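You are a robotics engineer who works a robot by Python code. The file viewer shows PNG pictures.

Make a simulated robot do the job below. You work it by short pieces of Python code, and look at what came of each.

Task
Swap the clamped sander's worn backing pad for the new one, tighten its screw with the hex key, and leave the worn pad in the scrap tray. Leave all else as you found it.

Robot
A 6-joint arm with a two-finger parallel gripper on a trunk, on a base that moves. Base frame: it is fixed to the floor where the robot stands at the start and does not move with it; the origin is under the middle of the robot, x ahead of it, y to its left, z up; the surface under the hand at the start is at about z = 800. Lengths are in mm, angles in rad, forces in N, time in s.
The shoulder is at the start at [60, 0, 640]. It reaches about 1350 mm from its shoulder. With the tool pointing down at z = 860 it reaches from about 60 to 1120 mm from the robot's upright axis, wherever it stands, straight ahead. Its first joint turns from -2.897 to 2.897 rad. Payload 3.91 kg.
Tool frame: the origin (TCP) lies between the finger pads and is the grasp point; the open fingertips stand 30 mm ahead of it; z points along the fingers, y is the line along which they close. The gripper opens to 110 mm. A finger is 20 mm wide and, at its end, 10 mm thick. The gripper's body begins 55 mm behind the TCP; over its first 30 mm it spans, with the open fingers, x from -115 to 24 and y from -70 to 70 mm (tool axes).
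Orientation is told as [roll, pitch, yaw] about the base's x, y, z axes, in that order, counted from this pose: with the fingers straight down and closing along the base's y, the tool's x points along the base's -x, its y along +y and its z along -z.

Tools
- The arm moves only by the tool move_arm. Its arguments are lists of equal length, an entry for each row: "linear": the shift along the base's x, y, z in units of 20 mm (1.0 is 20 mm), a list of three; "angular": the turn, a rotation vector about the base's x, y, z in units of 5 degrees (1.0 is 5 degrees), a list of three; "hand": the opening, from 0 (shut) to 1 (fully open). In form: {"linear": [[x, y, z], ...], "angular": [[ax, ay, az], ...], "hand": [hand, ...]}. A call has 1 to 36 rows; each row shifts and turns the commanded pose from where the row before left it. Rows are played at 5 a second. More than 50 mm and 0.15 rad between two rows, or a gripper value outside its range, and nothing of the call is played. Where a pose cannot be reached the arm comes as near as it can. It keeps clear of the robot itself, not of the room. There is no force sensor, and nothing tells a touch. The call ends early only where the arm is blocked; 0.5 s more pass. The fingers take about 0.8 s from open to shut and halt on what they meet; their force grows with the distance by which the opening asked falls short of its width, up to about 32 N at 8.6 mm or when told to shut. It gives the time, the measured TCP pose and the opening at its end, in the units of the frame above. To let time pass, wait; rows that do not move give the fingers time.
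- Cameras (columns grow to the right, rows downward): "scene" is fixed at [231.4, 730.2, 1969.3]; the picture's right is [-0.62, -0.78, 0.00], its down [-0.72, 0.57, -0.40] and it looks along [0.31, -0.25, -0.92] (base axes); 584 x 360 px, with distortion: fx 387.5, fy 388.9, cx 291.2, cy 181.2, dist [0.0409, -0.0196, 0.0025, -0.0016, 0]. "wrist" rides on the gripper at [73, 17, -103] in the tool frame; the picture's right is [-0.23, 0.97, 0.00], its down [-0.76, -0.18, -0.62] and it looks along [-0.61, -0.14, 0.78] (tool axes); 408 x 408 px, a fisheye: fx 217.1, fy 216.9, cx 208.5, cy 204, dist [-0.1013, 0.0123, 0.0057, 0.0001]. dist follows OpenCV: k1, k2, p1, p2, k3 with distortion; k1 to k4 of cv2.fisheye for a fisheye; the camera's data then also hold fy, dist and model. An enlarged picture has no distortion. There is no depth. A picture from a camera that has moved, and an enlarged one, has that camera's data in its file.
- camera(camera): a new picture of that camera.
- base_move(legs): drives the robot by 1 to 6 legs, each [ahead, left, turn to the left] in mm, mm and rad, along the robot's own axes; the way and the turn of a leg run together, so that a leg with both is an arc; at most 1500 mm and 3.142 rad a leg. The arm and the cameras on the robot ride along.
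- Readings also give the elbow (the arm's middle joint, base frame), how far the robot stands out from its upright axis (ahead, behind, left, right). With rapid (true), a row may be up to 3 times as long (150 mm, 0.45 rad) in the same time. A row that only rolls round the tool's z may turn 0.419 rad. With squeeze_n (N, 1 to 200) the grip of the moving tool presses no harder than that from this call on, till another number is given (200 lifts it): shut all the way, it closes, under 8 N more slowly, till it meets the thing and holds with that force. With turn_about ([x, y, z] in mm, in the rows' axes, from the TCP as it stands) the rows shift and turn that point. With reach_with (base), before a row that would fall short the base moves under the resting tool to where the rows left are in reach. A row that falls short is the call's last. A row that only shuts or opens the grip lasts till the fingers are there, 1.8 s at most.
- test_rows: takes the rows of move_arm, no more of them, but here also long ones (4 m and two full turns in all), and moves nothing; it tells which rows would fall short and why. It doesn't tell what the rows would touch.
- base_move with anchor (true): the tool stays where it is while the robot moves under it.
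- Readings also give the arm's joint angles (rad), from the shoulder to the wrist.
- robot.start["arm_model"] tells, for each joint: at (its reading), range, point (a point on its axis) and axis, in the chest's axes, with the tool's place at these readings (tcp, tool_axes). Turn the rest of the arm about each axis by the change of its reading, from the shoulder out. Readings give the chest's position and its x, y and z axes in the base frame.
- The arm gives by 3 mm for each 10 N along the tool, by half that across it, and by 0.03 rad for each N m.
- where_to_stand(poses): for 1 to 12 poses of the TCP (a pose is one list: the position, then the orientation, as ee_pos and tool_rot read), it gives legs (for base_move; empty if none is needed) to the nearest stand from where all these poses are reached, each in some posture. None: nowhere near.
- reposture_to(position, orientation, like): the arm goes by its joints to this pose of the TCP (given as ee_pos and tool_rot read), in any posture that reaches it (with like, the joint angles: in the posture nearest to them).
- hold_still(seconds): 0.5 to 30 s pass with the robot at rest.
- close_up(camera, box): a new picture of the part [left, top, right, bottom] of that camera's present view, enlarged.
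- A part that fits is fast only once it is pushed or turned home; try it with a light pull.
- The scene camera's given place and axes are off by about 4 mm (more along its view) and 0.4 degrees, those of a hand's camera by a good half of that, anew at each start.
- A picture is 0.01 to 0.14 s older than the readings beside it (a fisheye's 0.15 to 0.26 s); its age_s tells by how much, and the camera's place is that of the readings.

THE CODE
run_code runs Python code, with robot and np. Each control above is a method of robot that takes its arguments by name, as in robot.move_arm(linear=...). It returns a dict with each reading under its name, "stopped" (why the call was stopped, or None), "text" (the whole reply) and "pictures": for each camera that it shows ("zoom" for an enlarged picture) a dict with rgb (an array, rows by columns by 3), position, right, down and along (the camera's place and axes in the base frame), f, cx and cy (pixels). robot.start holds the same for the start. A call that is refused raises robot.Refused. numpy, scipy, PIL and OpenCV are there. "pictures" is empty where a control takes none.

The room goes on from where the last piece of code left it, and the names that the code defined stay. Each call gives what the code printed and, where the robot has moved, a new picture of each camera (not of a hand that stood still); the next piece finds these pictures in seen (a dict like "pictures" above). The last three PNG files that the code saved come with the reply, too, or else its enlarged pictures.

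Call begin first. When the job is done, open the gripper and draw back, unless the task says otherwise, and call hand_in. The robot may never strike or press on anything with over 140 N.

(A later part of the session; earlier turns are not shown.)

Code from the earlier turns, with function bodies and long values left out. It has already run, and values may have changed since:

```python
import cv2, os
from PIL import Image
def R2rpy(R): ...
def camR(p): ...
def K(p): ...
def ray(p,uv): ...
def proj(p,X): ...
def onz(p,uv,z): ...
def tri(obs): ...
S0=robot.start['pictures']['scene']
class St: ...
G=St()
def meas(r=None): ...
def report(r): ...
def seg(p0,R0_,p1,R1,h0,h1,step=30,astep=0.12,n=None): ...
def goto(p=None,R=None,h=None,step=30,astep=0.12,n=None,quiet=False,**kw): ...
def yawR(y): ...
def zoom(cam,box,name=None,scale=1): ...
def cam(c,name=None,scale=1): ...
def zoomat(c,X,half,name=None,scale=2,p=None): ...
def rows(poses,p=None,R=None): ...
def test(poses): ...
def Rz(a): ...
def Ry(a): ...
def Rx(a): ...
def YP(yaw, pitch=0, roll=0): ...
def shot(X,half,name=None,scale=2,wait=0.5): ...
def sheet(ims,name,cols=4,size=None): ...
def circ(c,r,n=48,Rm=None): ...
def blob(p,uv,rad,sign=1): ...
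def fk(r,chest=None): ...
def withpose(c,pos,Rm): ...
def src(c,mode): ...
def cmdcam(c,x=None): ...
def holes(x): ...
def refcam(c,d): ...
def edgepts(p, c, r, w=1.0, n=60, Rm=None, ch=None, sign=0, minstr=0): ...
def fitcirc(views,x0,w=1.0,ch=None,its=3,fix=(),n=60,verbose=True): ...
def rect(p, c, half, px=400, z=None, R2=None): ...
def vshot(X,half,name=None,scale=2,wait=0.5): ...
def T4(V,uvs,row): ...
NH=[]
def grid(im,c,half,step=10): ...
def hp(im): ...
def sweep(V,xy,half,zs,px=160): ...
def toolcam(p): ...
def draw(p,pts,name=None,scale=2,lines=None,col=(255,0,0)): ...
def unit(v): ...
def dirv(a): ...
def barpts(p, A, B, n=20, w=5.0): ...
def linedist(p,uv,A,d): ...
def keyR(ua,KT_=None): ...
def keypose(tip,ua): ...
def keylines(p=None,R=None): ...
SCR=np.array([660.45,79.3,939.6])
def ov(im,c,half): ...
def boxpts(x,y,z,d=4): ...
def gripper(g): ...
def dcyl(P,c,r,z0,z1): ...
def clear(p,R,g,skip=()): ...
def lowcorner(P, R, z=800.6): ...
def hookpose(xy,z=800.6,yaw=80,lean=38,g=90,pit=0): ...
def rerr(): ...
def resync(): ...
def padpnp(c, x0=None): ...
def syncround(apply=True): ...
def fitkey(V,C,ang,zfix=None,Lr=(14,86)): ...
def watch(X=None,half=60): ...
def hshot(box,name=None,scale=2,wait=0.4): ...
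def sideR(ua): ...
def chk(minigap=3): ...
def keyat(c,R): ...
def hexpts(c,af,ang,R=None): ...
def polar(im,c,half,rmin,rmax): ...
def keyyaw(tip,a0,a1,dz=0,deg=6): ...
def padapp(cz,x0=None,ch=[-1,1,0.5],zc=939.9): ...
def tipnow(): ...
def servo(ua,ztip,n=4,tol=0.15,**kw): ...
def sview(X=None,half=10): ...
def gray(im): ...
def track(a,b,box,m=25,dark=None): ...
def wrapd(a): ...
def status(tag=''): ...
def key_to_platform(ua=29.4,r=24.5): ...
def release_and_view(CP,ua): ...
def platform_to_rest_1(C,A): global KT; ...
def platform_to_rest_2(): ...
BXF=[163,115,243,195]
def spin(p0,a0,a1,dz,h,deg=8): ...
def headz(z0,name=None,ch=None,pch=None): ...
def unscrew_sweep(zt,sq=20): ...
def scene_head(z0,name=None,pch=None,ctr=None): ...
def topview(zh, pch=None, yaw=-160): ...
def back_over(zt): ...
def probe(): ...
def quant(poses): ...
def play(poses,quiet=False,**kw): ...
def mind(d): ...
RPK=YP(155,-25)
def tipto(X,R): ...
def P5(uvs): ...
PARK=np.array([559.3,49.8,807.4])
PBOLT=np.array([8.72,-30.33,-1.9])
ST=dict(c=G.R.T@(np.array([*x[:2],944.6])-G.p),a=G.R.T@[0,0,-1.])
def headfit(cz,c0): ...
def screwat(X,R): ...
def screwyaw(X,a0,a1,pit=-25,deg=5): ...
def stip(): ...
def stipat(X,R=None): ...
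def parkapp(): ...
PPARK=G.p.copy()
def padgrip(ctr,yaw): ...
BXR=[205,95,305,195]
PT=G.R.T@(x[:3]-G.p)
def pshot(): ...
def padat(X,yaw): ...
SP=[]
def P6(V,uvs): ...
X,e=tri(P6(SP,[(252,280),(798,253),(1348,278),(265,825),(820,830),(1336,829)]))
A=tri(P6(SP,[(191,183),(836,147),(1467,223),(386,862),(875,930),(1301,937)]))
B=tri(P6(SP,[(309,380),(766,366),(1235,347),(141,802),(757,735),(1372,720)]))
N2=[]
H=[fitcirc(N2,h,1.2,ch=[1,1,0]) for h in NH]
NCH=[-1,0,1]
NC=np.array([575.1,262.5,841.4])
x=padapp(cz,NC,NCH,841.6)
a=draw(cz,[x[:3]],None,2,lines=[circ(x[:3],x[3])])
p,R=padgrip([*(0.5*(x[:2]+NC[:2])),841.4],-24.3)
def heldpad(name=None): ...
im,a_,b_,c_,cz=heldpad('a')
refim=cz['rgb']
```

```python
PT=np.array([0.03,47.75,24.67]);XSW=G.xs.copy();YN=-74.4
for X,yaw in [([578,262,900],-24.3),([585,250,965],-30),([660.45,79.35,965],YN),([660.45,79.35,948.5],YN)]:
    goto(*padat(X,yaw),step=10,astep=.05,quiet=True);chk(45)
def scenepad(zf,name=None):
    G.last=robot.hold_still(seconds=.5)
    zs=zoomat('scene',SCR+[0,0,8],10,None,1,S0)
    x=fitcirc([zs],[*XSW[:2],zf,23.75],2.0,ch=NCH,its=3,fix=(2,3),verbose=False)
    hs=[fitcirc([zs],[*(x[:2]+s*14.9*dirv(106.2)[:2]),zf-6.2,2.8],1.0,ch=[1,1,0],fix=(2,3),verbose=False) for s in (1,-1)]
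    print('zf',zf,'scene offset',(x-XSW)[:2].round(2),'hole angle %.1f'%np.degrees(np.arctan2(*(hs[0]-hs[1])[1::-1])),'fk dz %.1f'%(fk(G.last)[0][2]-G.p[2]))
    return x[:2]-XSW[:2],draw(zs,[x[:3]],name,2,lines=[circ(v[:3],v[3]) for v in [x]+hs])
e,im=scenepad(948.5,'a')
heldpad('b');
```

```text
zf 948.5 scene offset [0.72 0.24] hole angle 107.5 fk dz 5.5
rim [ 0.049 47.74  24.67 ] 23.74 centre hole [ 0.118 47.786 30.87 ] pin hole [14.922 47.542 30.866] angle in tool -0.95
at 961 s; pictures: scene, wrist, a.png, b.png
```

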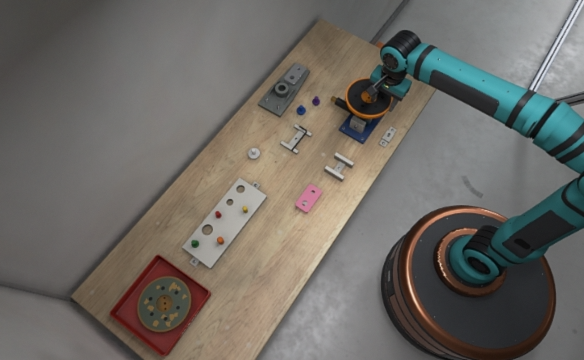

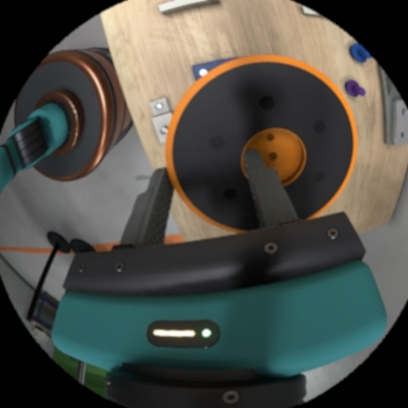

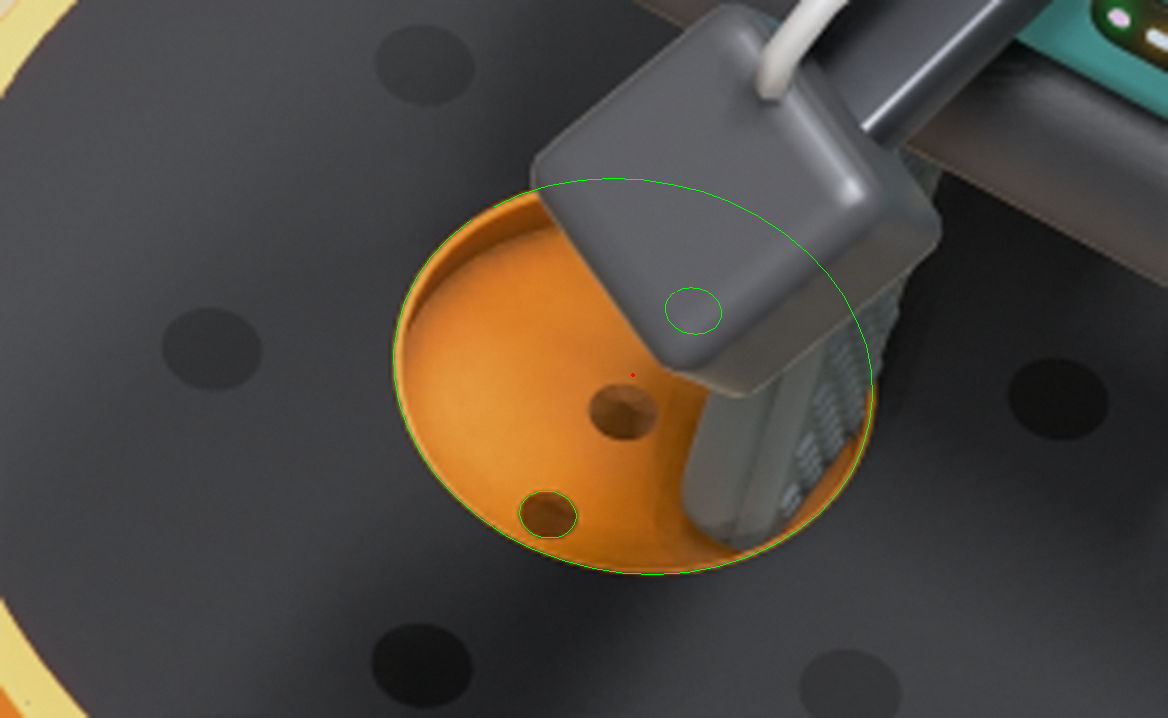

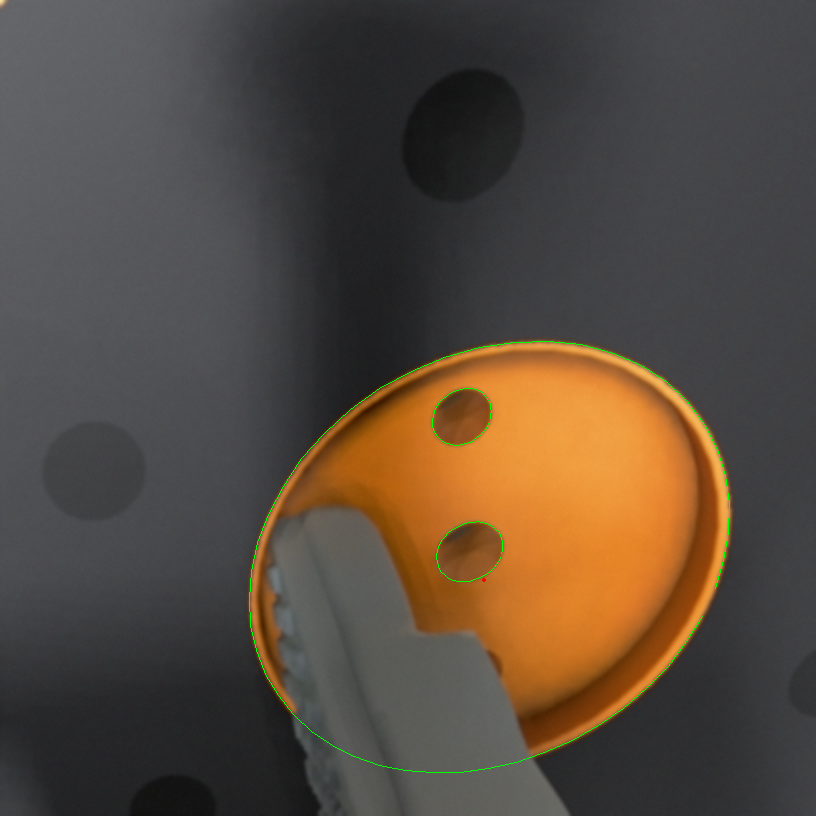

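```python
xy=np.array([660.0,79.1]);ims=[]
for zf in (946.5,944.5,942.8,941.2,939.7):
    goto(*padat([*xy,zf],YN),step=1,quiet=True);e,im=scenepad(zf);z=hshot(BXR,wait=0);dr=track(refim,z['rgb'],(180,160,380,330));print('   drift',dr);ims.append(z['rgb'][150:350,150:350])
    if fk(G.last)[0][2]-G.p[2]>6.8 or np.linalg.norm(dr)>1.5: break
sheet(ims,'a.png',5,(360,360))
```

```text
zf 946.5 scene offset [ 0.28 -0.59] hole angle 106.4 fk dz 4.8
   drift [ 0.38 -0.12]
zf 944.5 scene offset [-0.18 -0.13] hole angle 104.6 fk dz 5.1
   drift [ 0.4 -0.1]
zf 942.8 scene offset [ 0.15 -0.38] hole angle 106.3 fk dz 4.6
   drift [ 0.4  -0.13]
zf 941.2 scene offset [ 0.17 -0.33] hole angle 106.9 fk dz 5.1
   drift [ 0.38 -0.13]
zf 939.7 scene offset [-0.08 -0.22] hole angle 109.3 fk dz 5.0
   drift [ 0.44 -0.06]
at 967 s; pictures: scene, wrist, a.png
```

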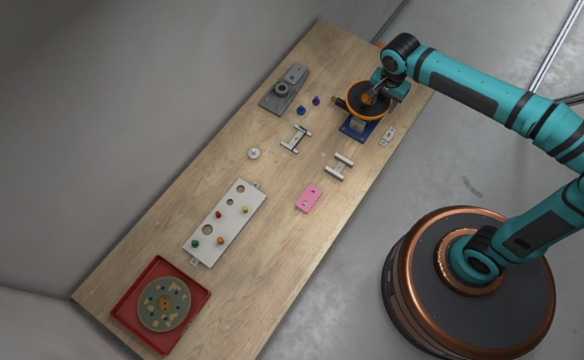

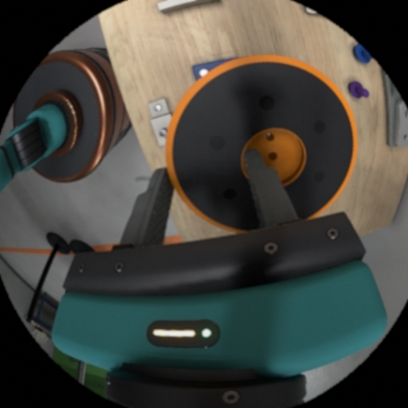

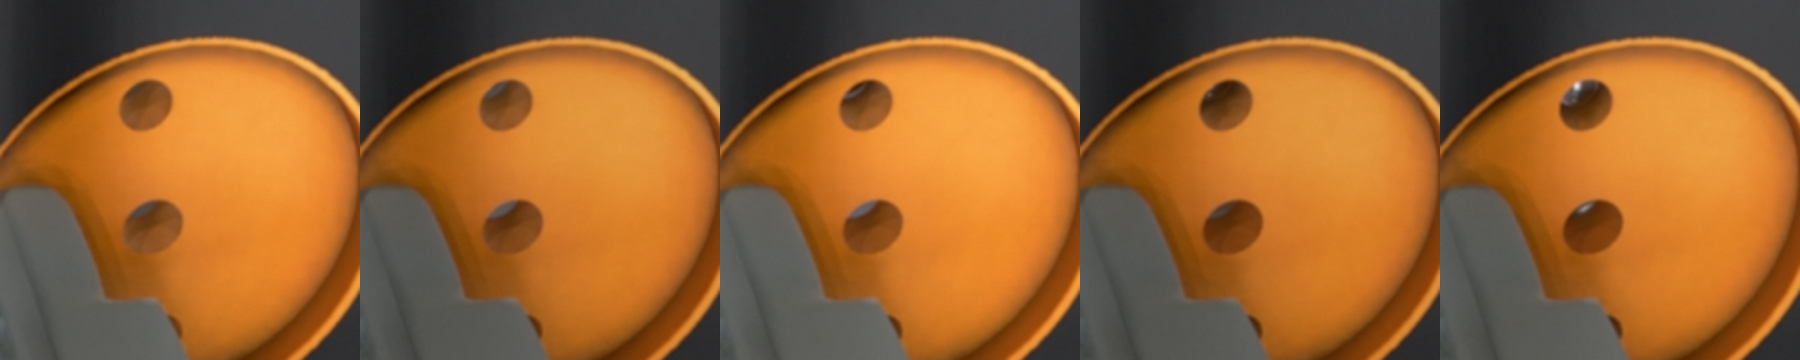

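```python
goto(*padat([*xy,938.7],YN),step=1,quiet=True);scenepad(939.9)
goto(h=62/110,n=2,quiet=True);G.last=robot.hold_still(seconds=.5)
goto(G.p+[0,0,15],step=4,quiet=True);goto(G.p+[0,0,30],h=1,quiet=True)
PCH=NCH
V=[]
for yaw,dx,dy,zz in [(-45,-10,10,1010),(0,0,0,1005),(45,-10,-10,1010),(90,0,-10,1020),(135,10,-10,1010)]:
    goto([650+dx,80+dy,zz],YP(yaw),quiet=True);V.append(vshot(SCR,34))
fitcirc(V,[660.4,79.3,939.9,23.7],1.2,ch=NCH)
for h in ([660.4,79.3,933.7,3.4],[656.23,93.62,933.7,2.8],[664.58,65.03,933.7,2.8]): fitcirc(V,h,1.0,ch=[1,1,0])
goto([587,63,1000],YP(167),quiet=True);v=cmdcam(hshot([178,38,234,94],'a'))
scenepad(939.9,'b');
```

```text
zf 939.9 scene offset [-0.12 -0.15] hole angle 108.8 fk dz 6.1
[660.207  79.554 940.144  23.73 ] inl 0.73 300
[660.209  79.553 933.878   3.426] inl 0.72 300
[655.991  93.813 933.911   2.82 ] inl 0.68 291
[664.442  65.248 933.839   2.815] inl 0.75 299
zf 939.9 scene offset [0.07 0.06] hole angle 106.9 fk dz 4.8
at 987 s; pictures: scene, wrist, a.png, b.png
```

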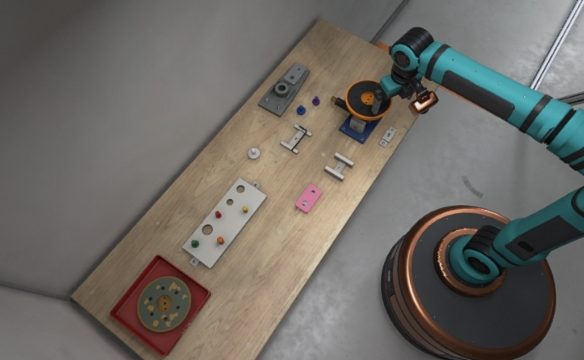

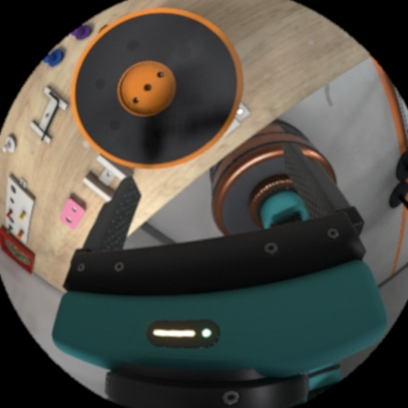

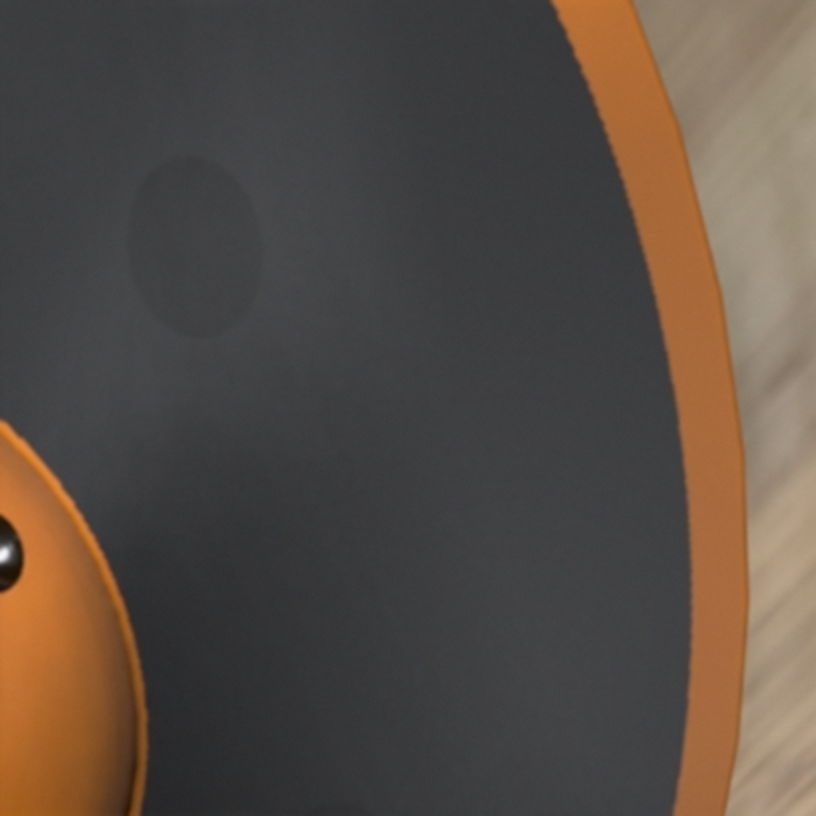

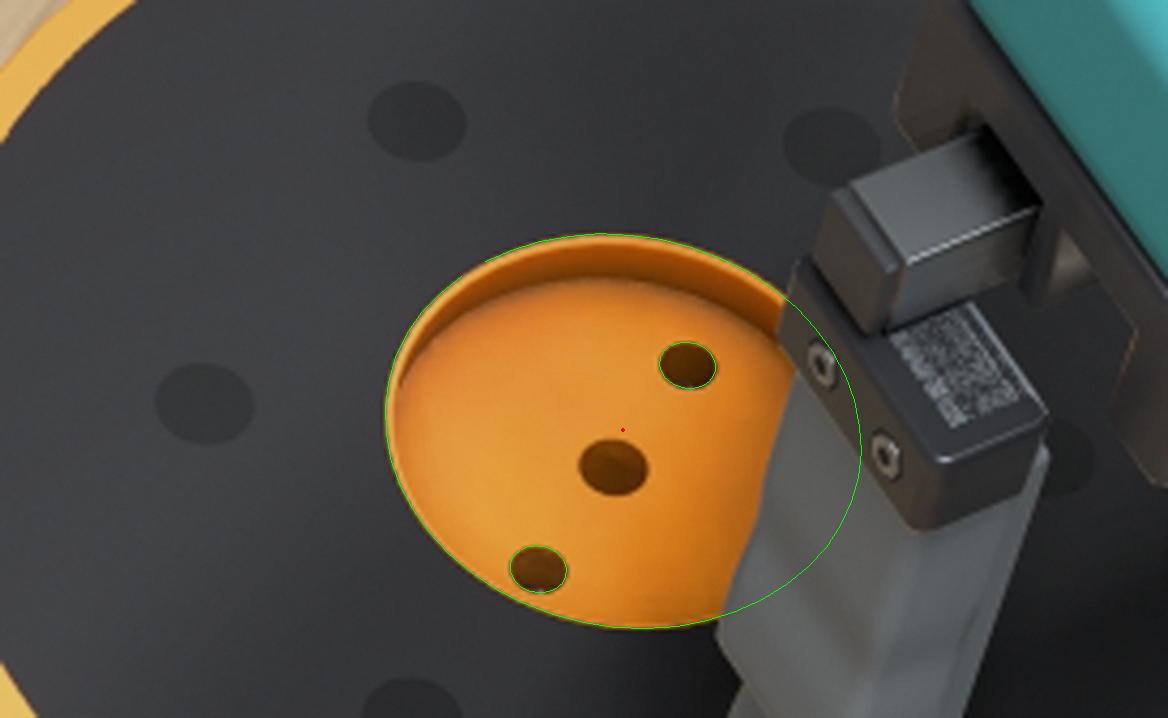

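```python
goto(*tipto([548,45,990],RPK),h=30/110,quiet=True);goto(*tipto([548,45,900],RPK),step=15,quiet=True)
PV2=[]
for X,R_ in [([535,25,840],RPK),([535,85,840],RPK),([520,55,840],YP(155,-45)),([555,48,838],RPK)]:
    print(clear(*tipto(X,R_),30))
    goto(*tipto(X,R_),step=15,quiet=True);PV2.append(vshot(PARK+[2,-10,5],36))
ims=[]
for i,v in enumerate(PV2):
    b=fitcirc([v],[*(PARK+PBOLT),4.9],1.5,ch=[1,1,1],fix=(2,3),verbose=False);b=fitcirc([v],b,0.6,ch=[1,1,1],fix=(2,),verbose=False);d=b[:3]-(PARK+PBOLT);print(d,b[3])
    PV2[i]=withpose(v,v['position']-d,camR(v))
    ims.append(draw(PV2[i],[PARK,PARK+[0,0,12.4]],None,2,lines=[circ(PARK+[0,0,12.4],4.75),circ(PARK+PBOLT,4.9)]))
sheet(ims,'a.png',2)
```

```text
{}
{}
{'brown': {'table': 15.0}}
{'body': {'sanderpad': 22.9}}
[-0.194  0.813  0.   ] 4.959032307394553
[-0.235  1.013  0.   ] 4.988424965405944
[0.378 0.835 0.   ] 4.368059693431043
[-0.157  0.173  0.   ] 4.877835493837057
at 999 s; pictures: scene, wrist, a.png
```

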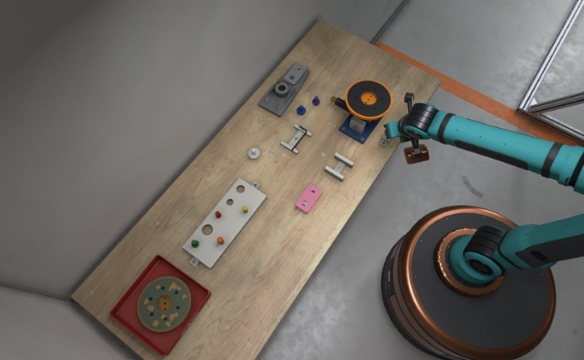

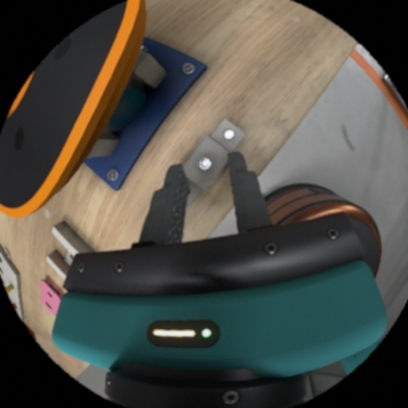

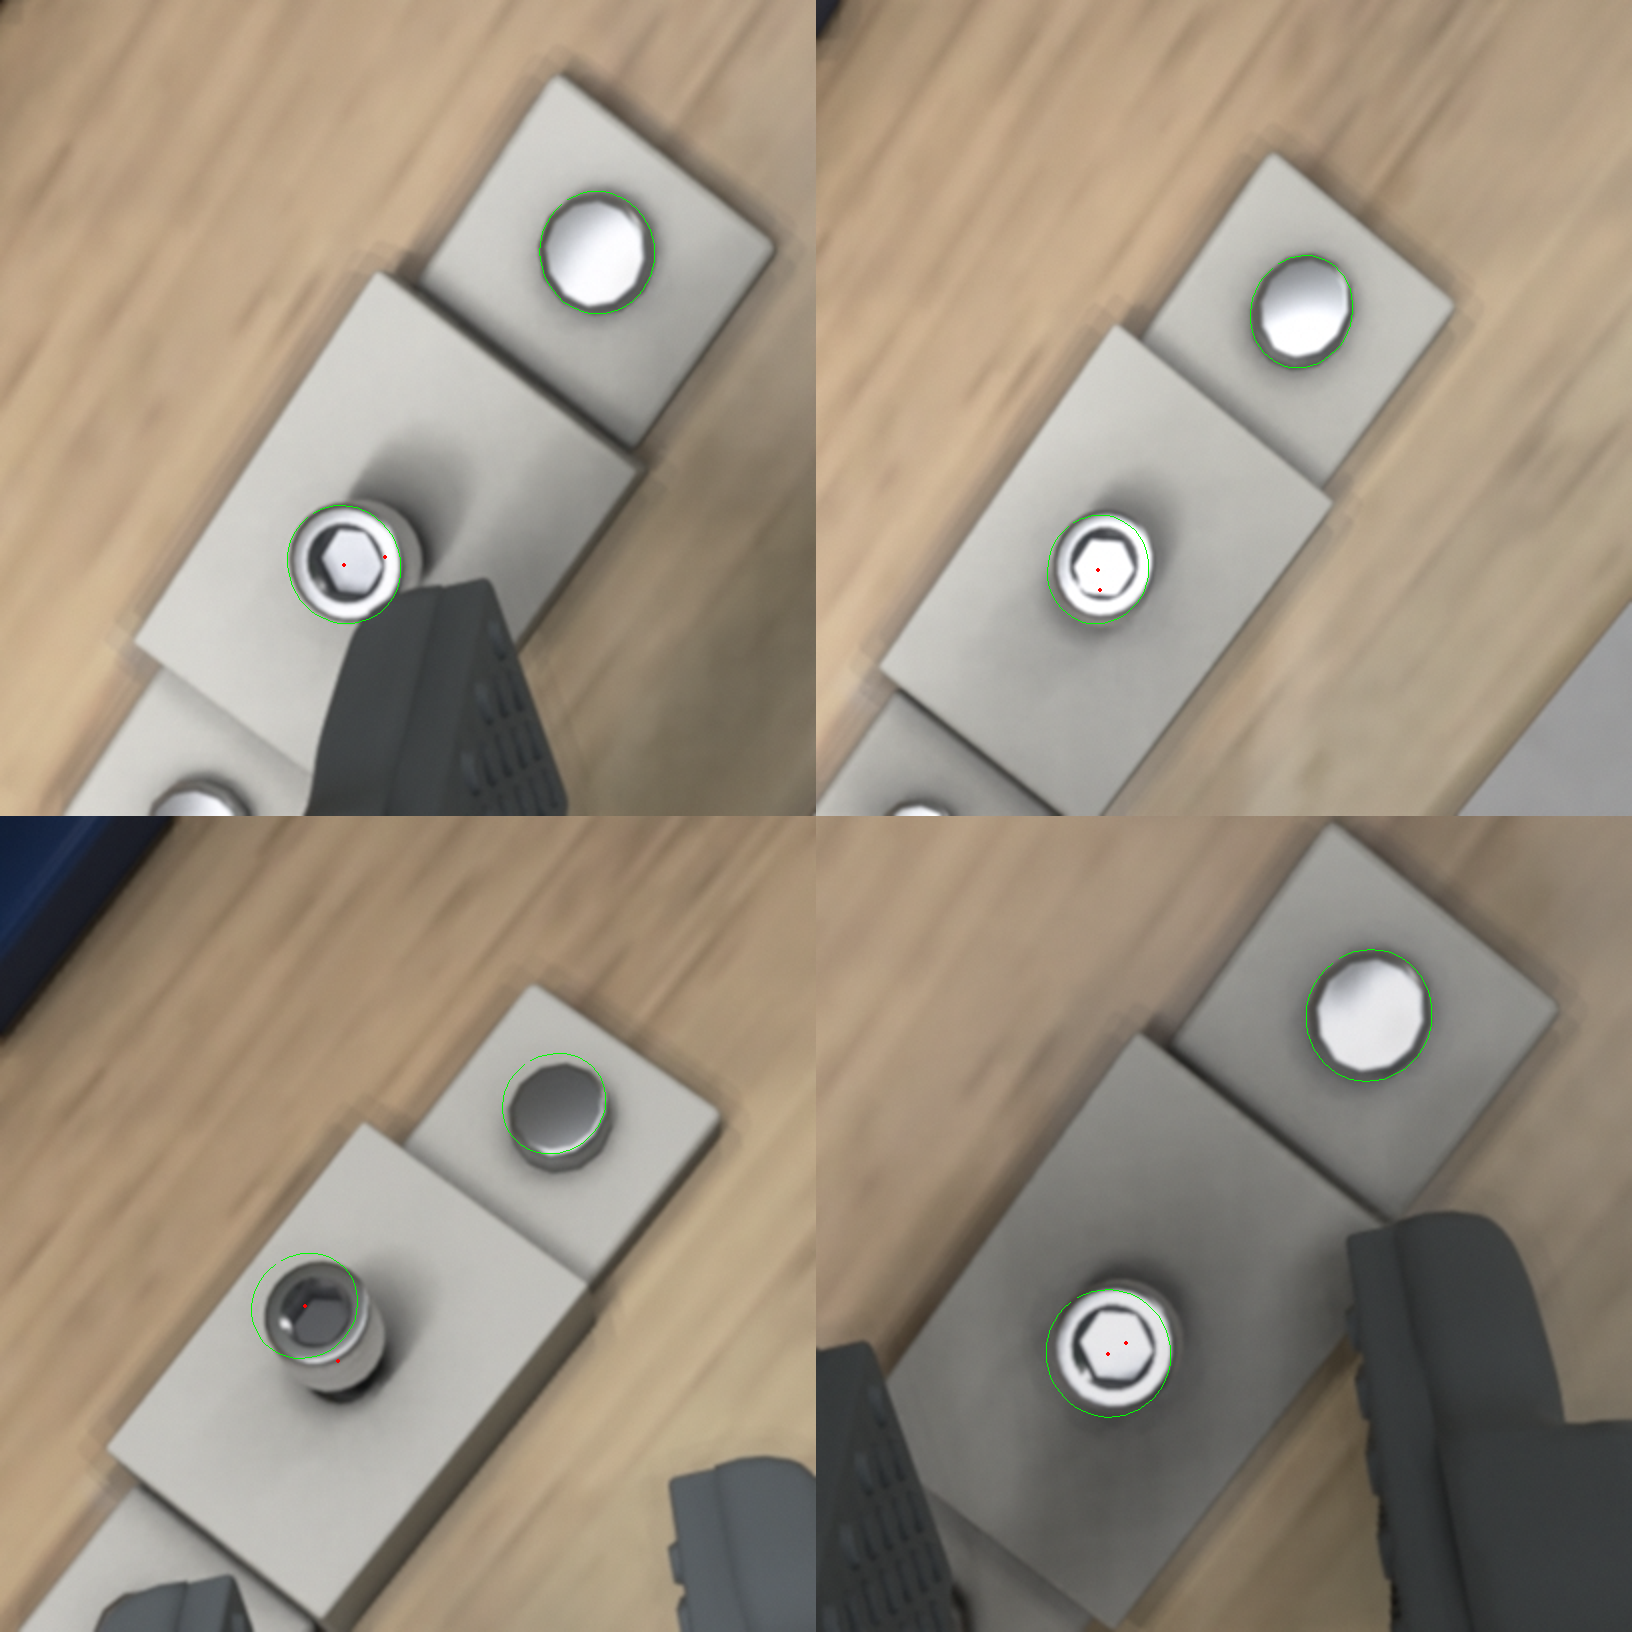

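```python
goto(PPARK+[0.3,0,10],RPK,h=17/110,n=2,quiet=True);goto(PPARK+[0.3,0,-0.5],step=3,quiet=True)
play([(G.p,G.R,0)]*5,squeeze_n=12)
h,im1=parkapp();print('hole axis in tool at tip depth',G.R.T@(np.array([*h[:2],stip()[2]])-G.p),'model tip',ST['c']+ST['a']*20)
HOLE_T=G.R.T@(np.array([*h[:2],stip()[2]])-G.p)
goto(G.p+[0,0,14],step=2,quiet=True);chk(7);h,im2=parkapp()
goto(*stipat([548,46,880]),step=10,quiet=True);goto(*stipat([545,45,960]),step=10,quiet=True);chk(7)
goto(*stipat([*SCR[:2],960]),step=10,quiet=True);goto(*stipat([*SCR[:2],936.5]),step=5,quiet=True);chk(7)
def screwapp():
    cz=cmdcam(hshot(BXF));x=padapp(cz,ch=NCH);e=x[:2]-stip()[:2];print('pad',x,'pad-tip',e.round(2),'fk dz %.1f'%(fk(G.last)[0][2]-G.p[2]))
    return e,draw(cz,[stip()],None,2,lines=[circ(x[:3],x[3]),circ([*x[:2],933.7],3.4),circ(G.p+G.R@ST['c'],4.75)])
e,im3=screwapp()
sheet([im1,im2,im3],'a.png',3,(640,640))
```

```text
t 1002.3 pos [550.0, 54.0, 844.2] rot [0.007, 0.43, 2.718] gap 8.9 j [-0.216, -0.234, 0.0, 2.253, -0.361, 0.806, -2.29] stop None | err [-1.3 -0.2  2.5]
bolt [567.955  20.443 805.5     4.846] hole-tip [-0.62  0.64  8.1 ]
hole axis in tool at tip depth [-10.037  -0.206  42.052] model tip [-9.286  0.115 42.403]
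bolt [568.039  20.663 805.5     4.872] hole-tip [-0.53  0.86 -5.9 ]
pad [660.533  79.579 939.9    23.697] pad-tip [0.08 0.25] fk dz 4.7
at 1014 s; pictures: scene, wrist, a.png
```

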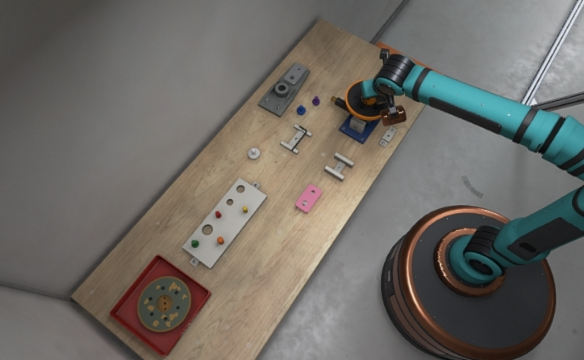

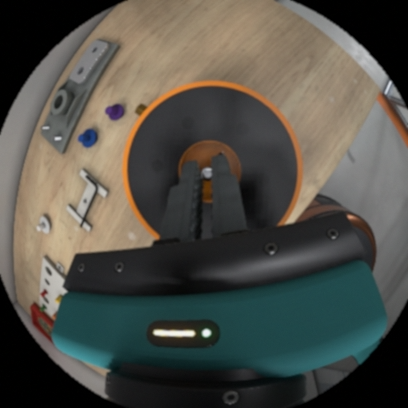

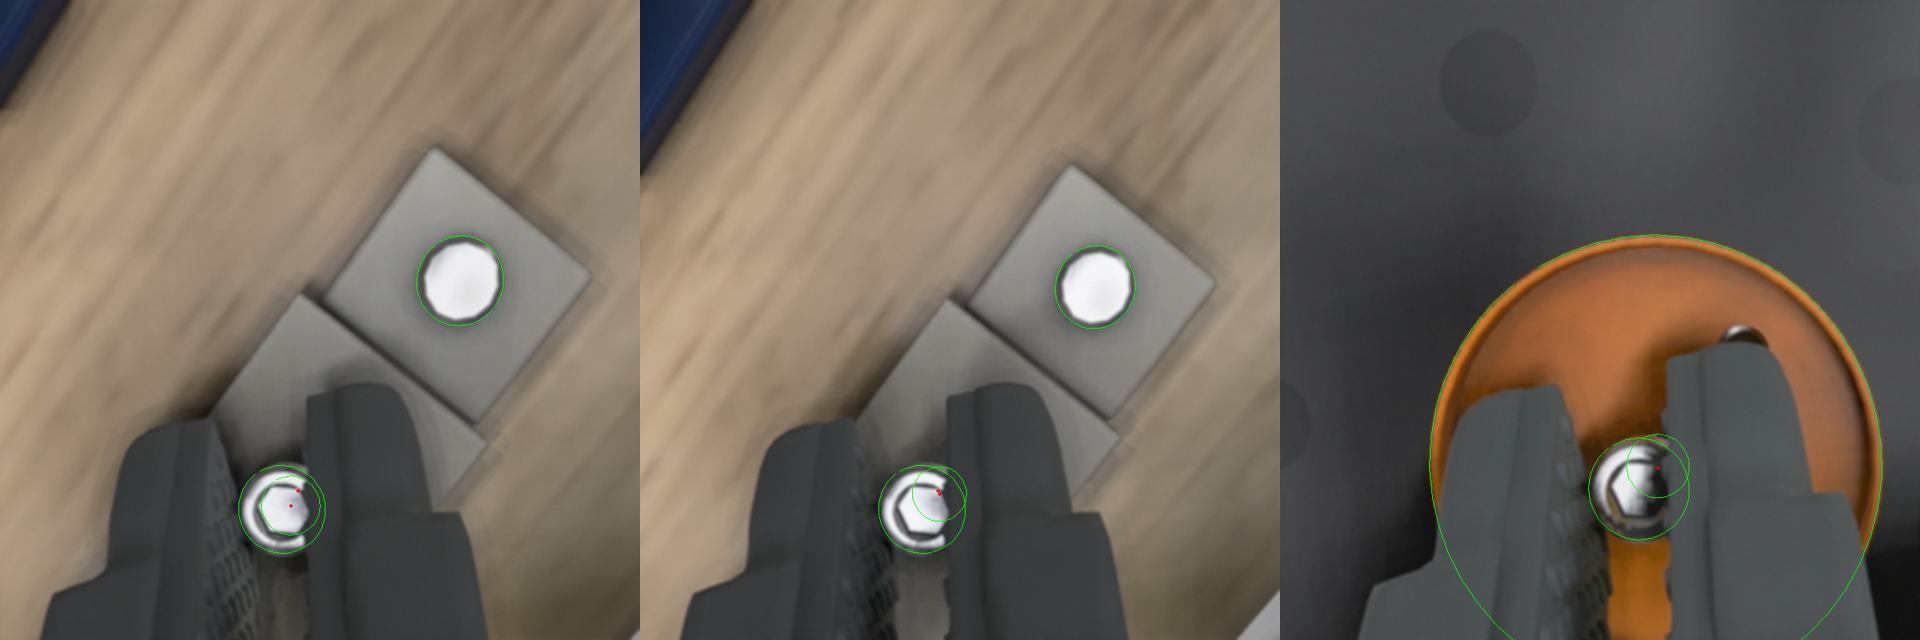

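```python
hx=RPK.T@dirv(-25)
tipn=ST['c']+ST['a']*20-0.8*hx
ST['a']=unit(tipn-ST['c']);pit=-np.degrees(np.arctan2(-ST['a'][0],ST['a'][2]));print(pit)
RS2=YP(155,pit)
goto(*stipat([660.5,79.55,935.2],RS2),n=2,quiet=True)
for i in range(3):
    e,im=screwapp()
    if np.linalg.norm(e)<0.25: break
    goto(*stipat(stip()+[*e,0]),quiet=True)
ims=[im]
for zt in (933.0,931.2,929.2):
    goto(*stipat([*stip()[:2],zt]),step=1,quiet=True);e,im=screwapp();ims.append(im)
    if fk(G.last)[0][2]-G.p[2]>6.3: break
sheet([i[400:800,250:650] for i in ims],'a.png',4)
```

```text
-27.295904038609326
pad [659.949  79.232 939.9    23.707] pad-tip [-0.59 -0.32] fk dz 4.7
pad [659.396  78.877 939.9    23.705] pad-tip [-0.55 -0.38] fk dz 4.7
pad [659.963  79.118 939.9    23.727] pad-tip [0.52 0.27] fk dz 5.4
pad [660.112  80.056 939.9    23.672] pad-tip [0.17 0.9 ] fk dz 6.5
at 1019 s; pictures: scene, wrist, a.png
```

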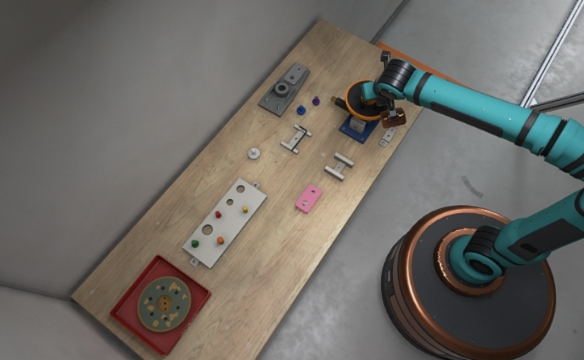

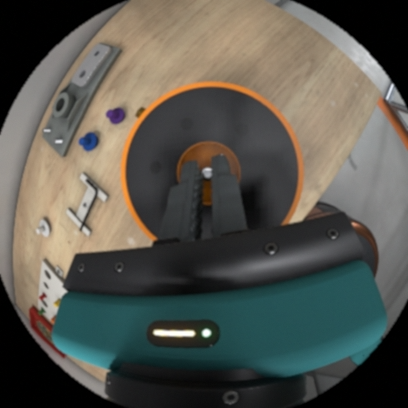

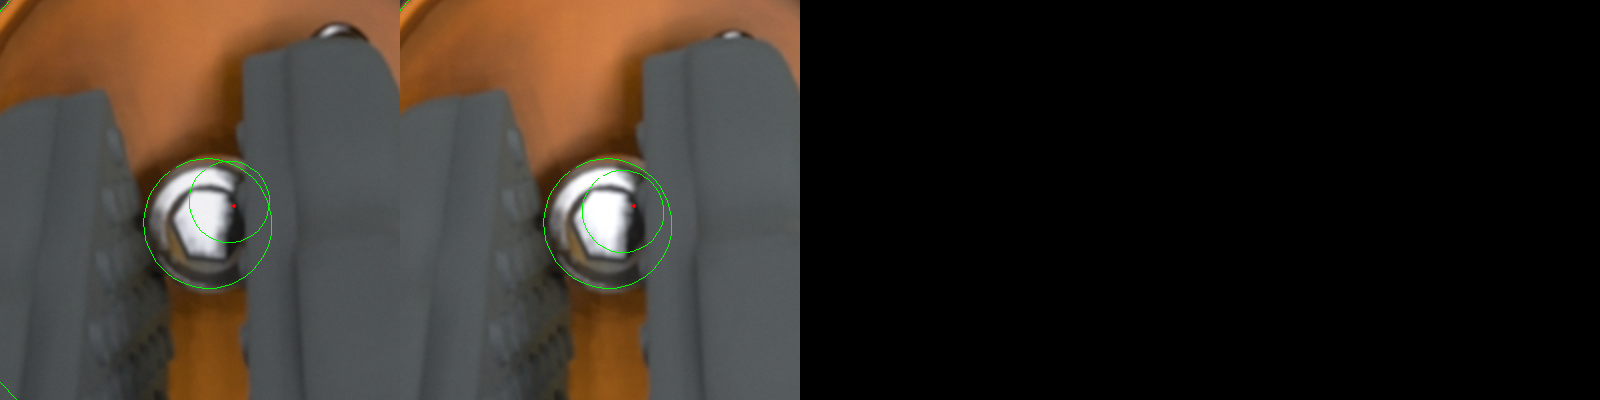

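```python
goto(*stipat([660.2,79.5,937.5]),step=2,quiet=True)
def centre(n=6,tol=0.25,gain=0.6):
    for i in range(n):
        e,im=screwapp()
        if np.linalg.norm(e)<tol: break
        goto(*stipat(stip()+[*(e*gain),0]),quiet=True)
    return e,im
e,im=centre();ims=[im]
for zt in (936.2,935,933.8,932.5,931):
    goto(*stipat([*(stip()[:2]+0.3*e),zt]),step=1.5,quiet=True);print(zt,end=' ');e,im=screwapp();ims.append(im)
    if fk(G.last)[0][2]-G.p[2]>6.3: break
sheet([i[400:800,250:650] for i in ims],'a.png',4)
```

```text
pad [660.116  80.324 939.9    23.745] pad-tip [-0.13  0.87] fk dz 5.8
pad [659.825  79.898 939.9    23.763] pad-tip [-0.32 -0.05] fk dz 4.6
pad [659.638  79.899 939.9    23.766] pad-tip [-0.31 -0.05] fk dz 4.6
pad [660.089  79.657 939.9    23.703] pad-tip [ 0.35 -0.3 ] fk dz 5.8
pad [660.344  79.436 939.9    23.692] pad-tip [ 0.4  -0.32] fk dz 5.8
pad [660.18   79.792 939.9    23.764] pad-tip [0.04 0.24] fk dz 5.8
936.2 pad [659.87   79.523 939.9    23.694] pad-tip [-0.27 -0.13] fk dz 4.9
935 pad [659.506  79.843 939.9    23.576] pad-tip [-0.54  0.19] fk dz 6.0
933.8 pad [659.956  79.762 939.9    23.615] pad-tip [0.11 0.01] fk dz 6.8
at 1028 s; pictures: scene, wrist, a.png
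```

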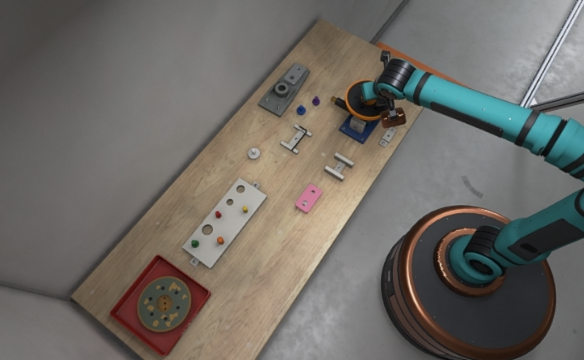

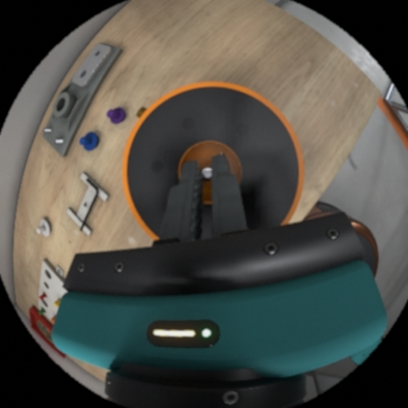

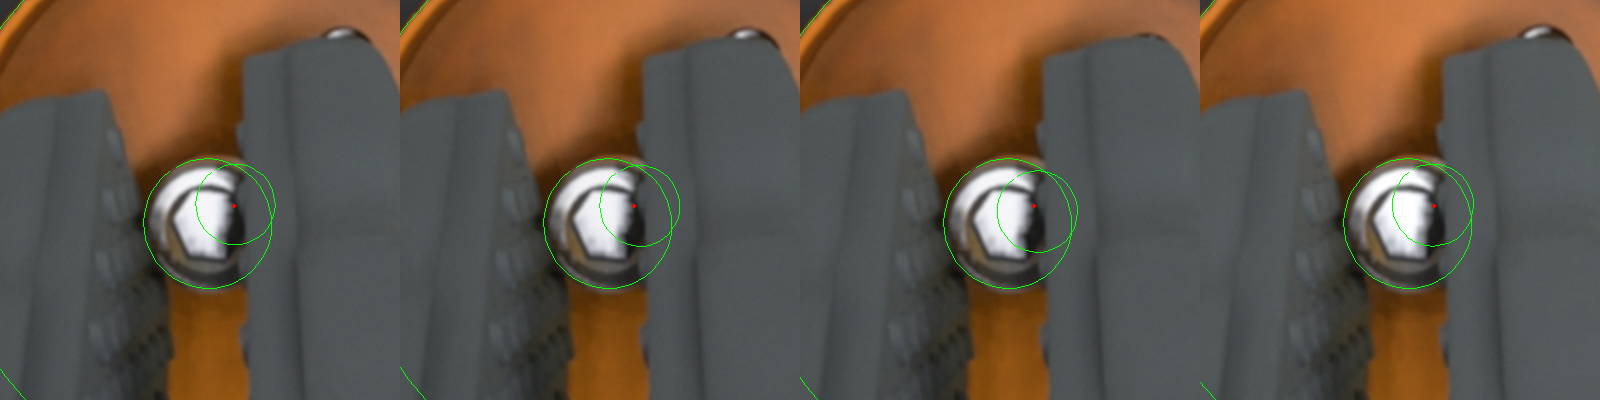

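```python
def screwapp():
    cz=cmdcam(hshot(BXF));x=padapp(cz,ch=NCH);e=x[:2]-stip()[:2];G.lag=(23.72/x[3]-1)*(cz['position'][2]-939.9)
    print('pad',x,'pad-tip',e.round(2),'lag %.1f'%G.lag,'fk dz %.1f'%(fk(G.last)[0][2]-G.p[2]))
    return e,draw(cz,[stip()],None,2,lines=[circ(x[:3],x[3]),circ([*x[:2],933.7],3.4),circ(G.p+G.R@ST['c'],4.75)])
ims=[]
for zt in (932.5,931,929.5,928,926.5,925.3,924.3):
    goto(*stipat([*(stip()[:2]+0.2*e),zt]),step=1.5,quiet=True);print(zt,end=' ');e,im=screwapp();ims.append(im)
    if G.lag>1.8: break
sheet([i[400:800,250:650] for i in ims],'a.png',4)
```

```text
932.5 pad [660.2    79.952 939.9    23.689] pad-tip [0.36 0.2 ] lag 0.2 fk dz 4.7
931 pad [659.587  79.672 939.9    23.681] pad-tip [-0.36 -0.08] lag 0.3 fk dz 5.1
929.5 pad [659.966  79.808 939.9    23.76 ] pad-tip [0.12 0.06] lag -0.3 fk dz 5.0
928 pad [660.38   79.605 939.9    23.712] pad-tip [ 0.54 -0.15] lag 0.1 fk dz 5.5
926.5 pad [660.138  80.11  939.9    23.681] pad-tip [0.2  0.36] lag 0.2 fk dz 6.0
925.3 pad [660.128  80.028 939.9    23.699] pad-tip [0.18 0.18] lag 0.1 fk dz 5.5
924.3 pad [660.081  79.774 939.9    23.616] pad-tip [ 0.14 -0.08] lag 0.7 fk dz 5.5
at 1036 s; pictures: scene, wrist, a.png
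```

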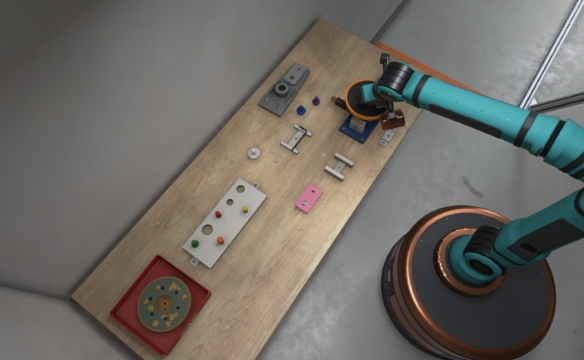

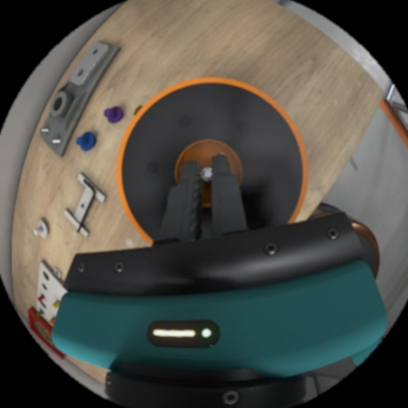

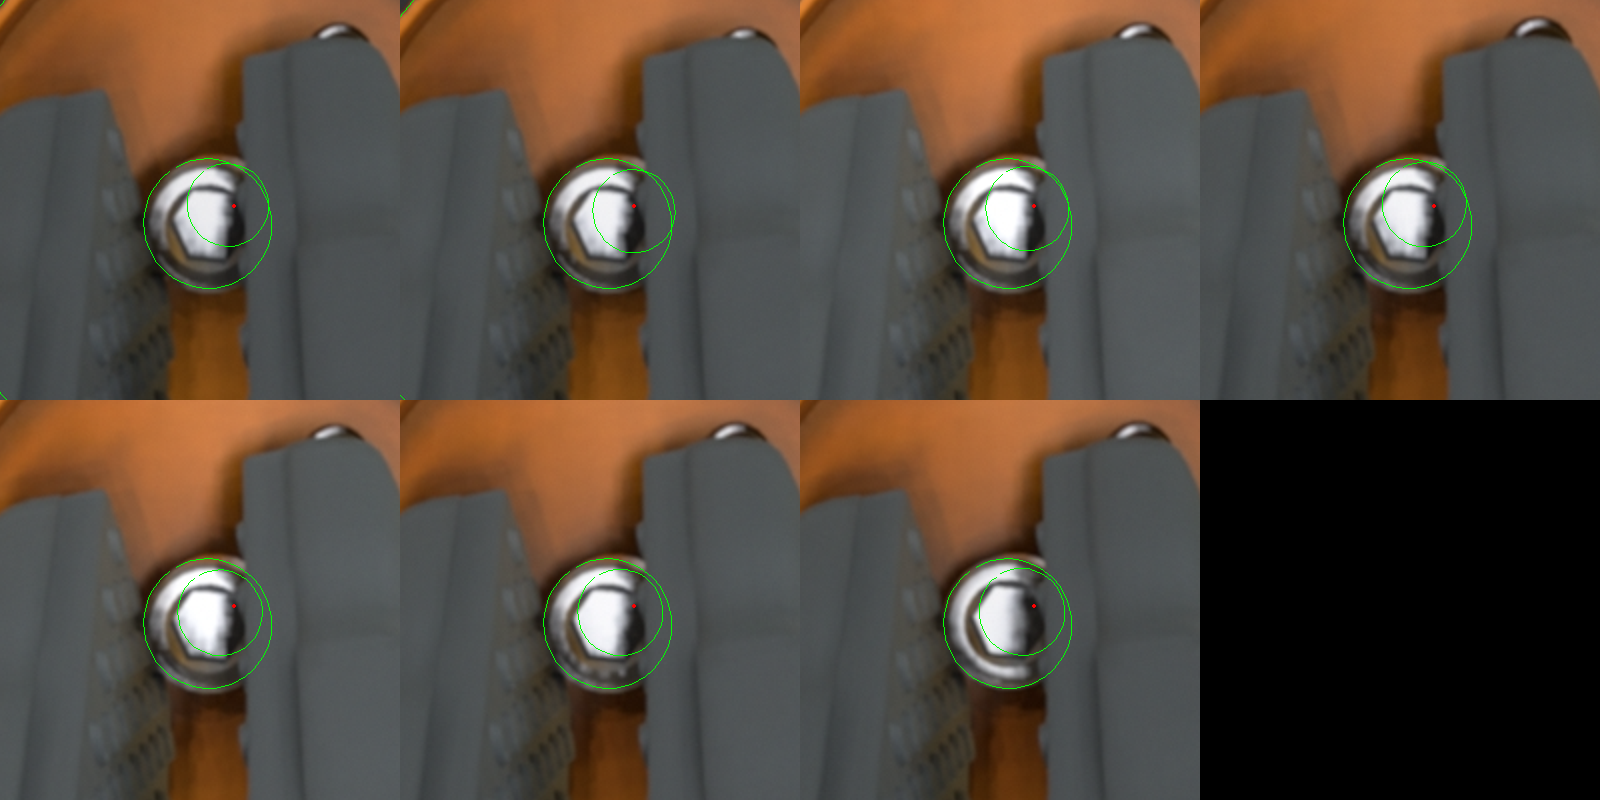

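```python
goto(h=17/110,n=1,quiet=True);G.last=robot.hold_still(seconds=.5)
goto(G.p+[0,0,20],step=4,quiet=True)
goto([*SCR[:2],995],YP(160),quiet=True)
t,cz,x=topview(944.6,yaw=160);Image.fromarray(t).save('b.png')
goto([*SCR[:2],1000],YP(160),quiet=True);goto([600,20,1000],YP(170),quiet=True)
scene_head(944.3,'a')
```

```text
scene pad [654.678  76.673 939.9    23.831] head z 943.60 score 40.0
at 1045 s; pictures: scene, wrist, b.png, a.png
```

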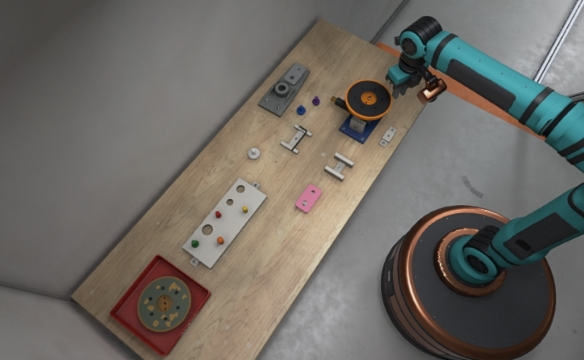

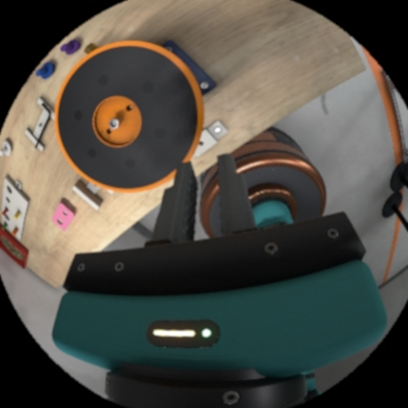

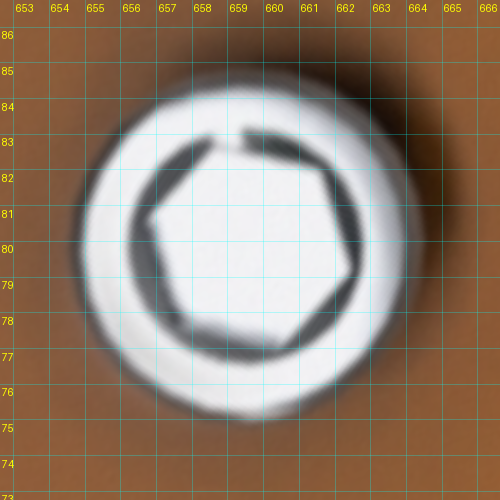

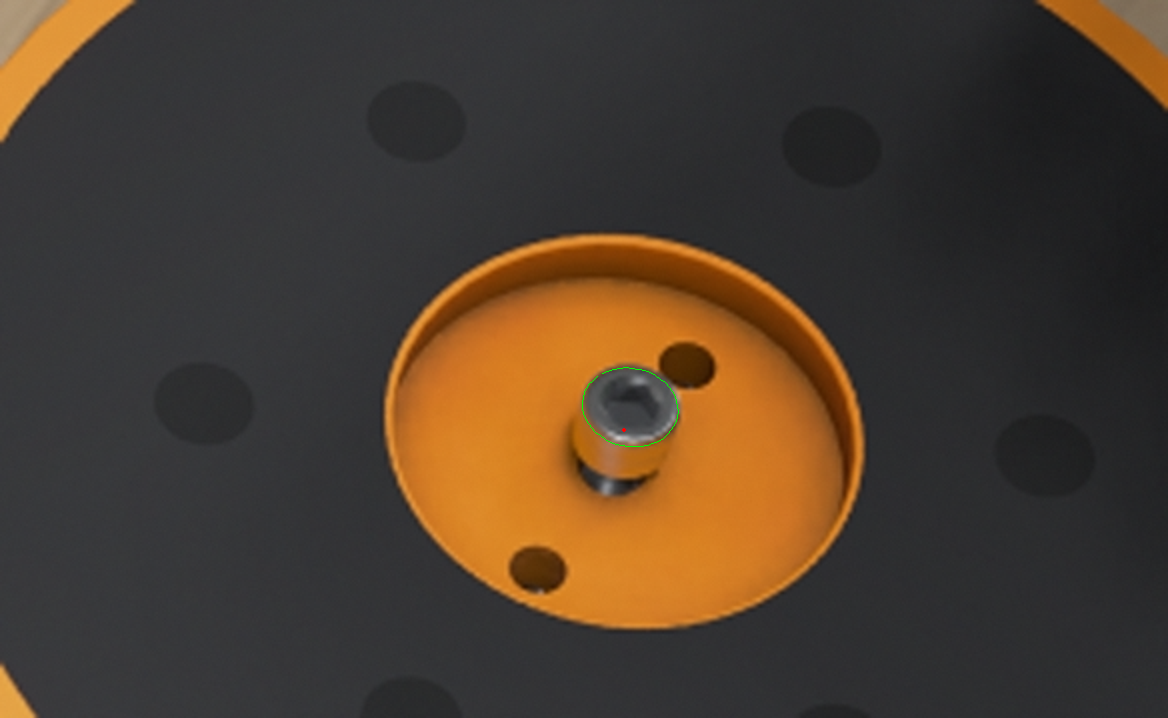

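```python
def screw_sweep(zt,push=0.6,sq=20,a0=160,a1=-160):
    goto([*SCR[:2],max(G.p[2],zt+15)],quiet=True)
    cur=np.degrees(R2rpy(G.R)[2])
    play(spin(G.p,cur,a0,0,16/110,20),quiet=True)
    goto([*SCR[:2],zt+6],step=10,quiet=True);goto([*SCR[:2],zt],step=3,quiet=True)
    play([(G.p,G.R,0)]*5,squeeze_n=sq,quiet=True);g0=G.last['finger_gap']
    goto(G.p-[0,0,push],n=1,quiet=True)
    play(spin(G.p,a0,a1,(a1-a0)/360,0,10),quiet=True);g1=G.last['finger_gap'];ye=wrapd(np.degrees(R2rpy(meas()[1])[2])-a1)
    goto(h=16/110,n=1,quiet=True);G.last=robot.hold_still(seconds=.5)
    print('gaps',g0,g1,G.last['finger_gap'],'yaw err %.1f'%ye)
HZ=[943.6];ims=[];ts=[]
for k in range(2):
    screw_sweep(HZ[-1]+25.2)
    t,cz,x=topview(HZ[-1]-.5);hz,im=scene_head(HZ[-1]-0.5);HZ.append(hz);ims.append(im[200:660,380:880]);ts.append(t)
print(HZ)
sheet(ims+[cv2.resize(t,(500,460)) for t in ts],'a.png',4)
```

```text
gaps 8.9 8.8 15.8 yaw err 0.3
scene pad [654.676  76.682 939.9    23.83 ] head z 942.55 score 40.0
gaps 8.8 8.9 15.5 yaw err 0.1
scene pad [654.671  76.68  939.9    23.828] head z 941.60 score 40.0
[943.6, np.float64(942.5499999999978), np.float64(941.5999999999955)]
at 1081 s; pictures: scene, wrist, a.png
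```

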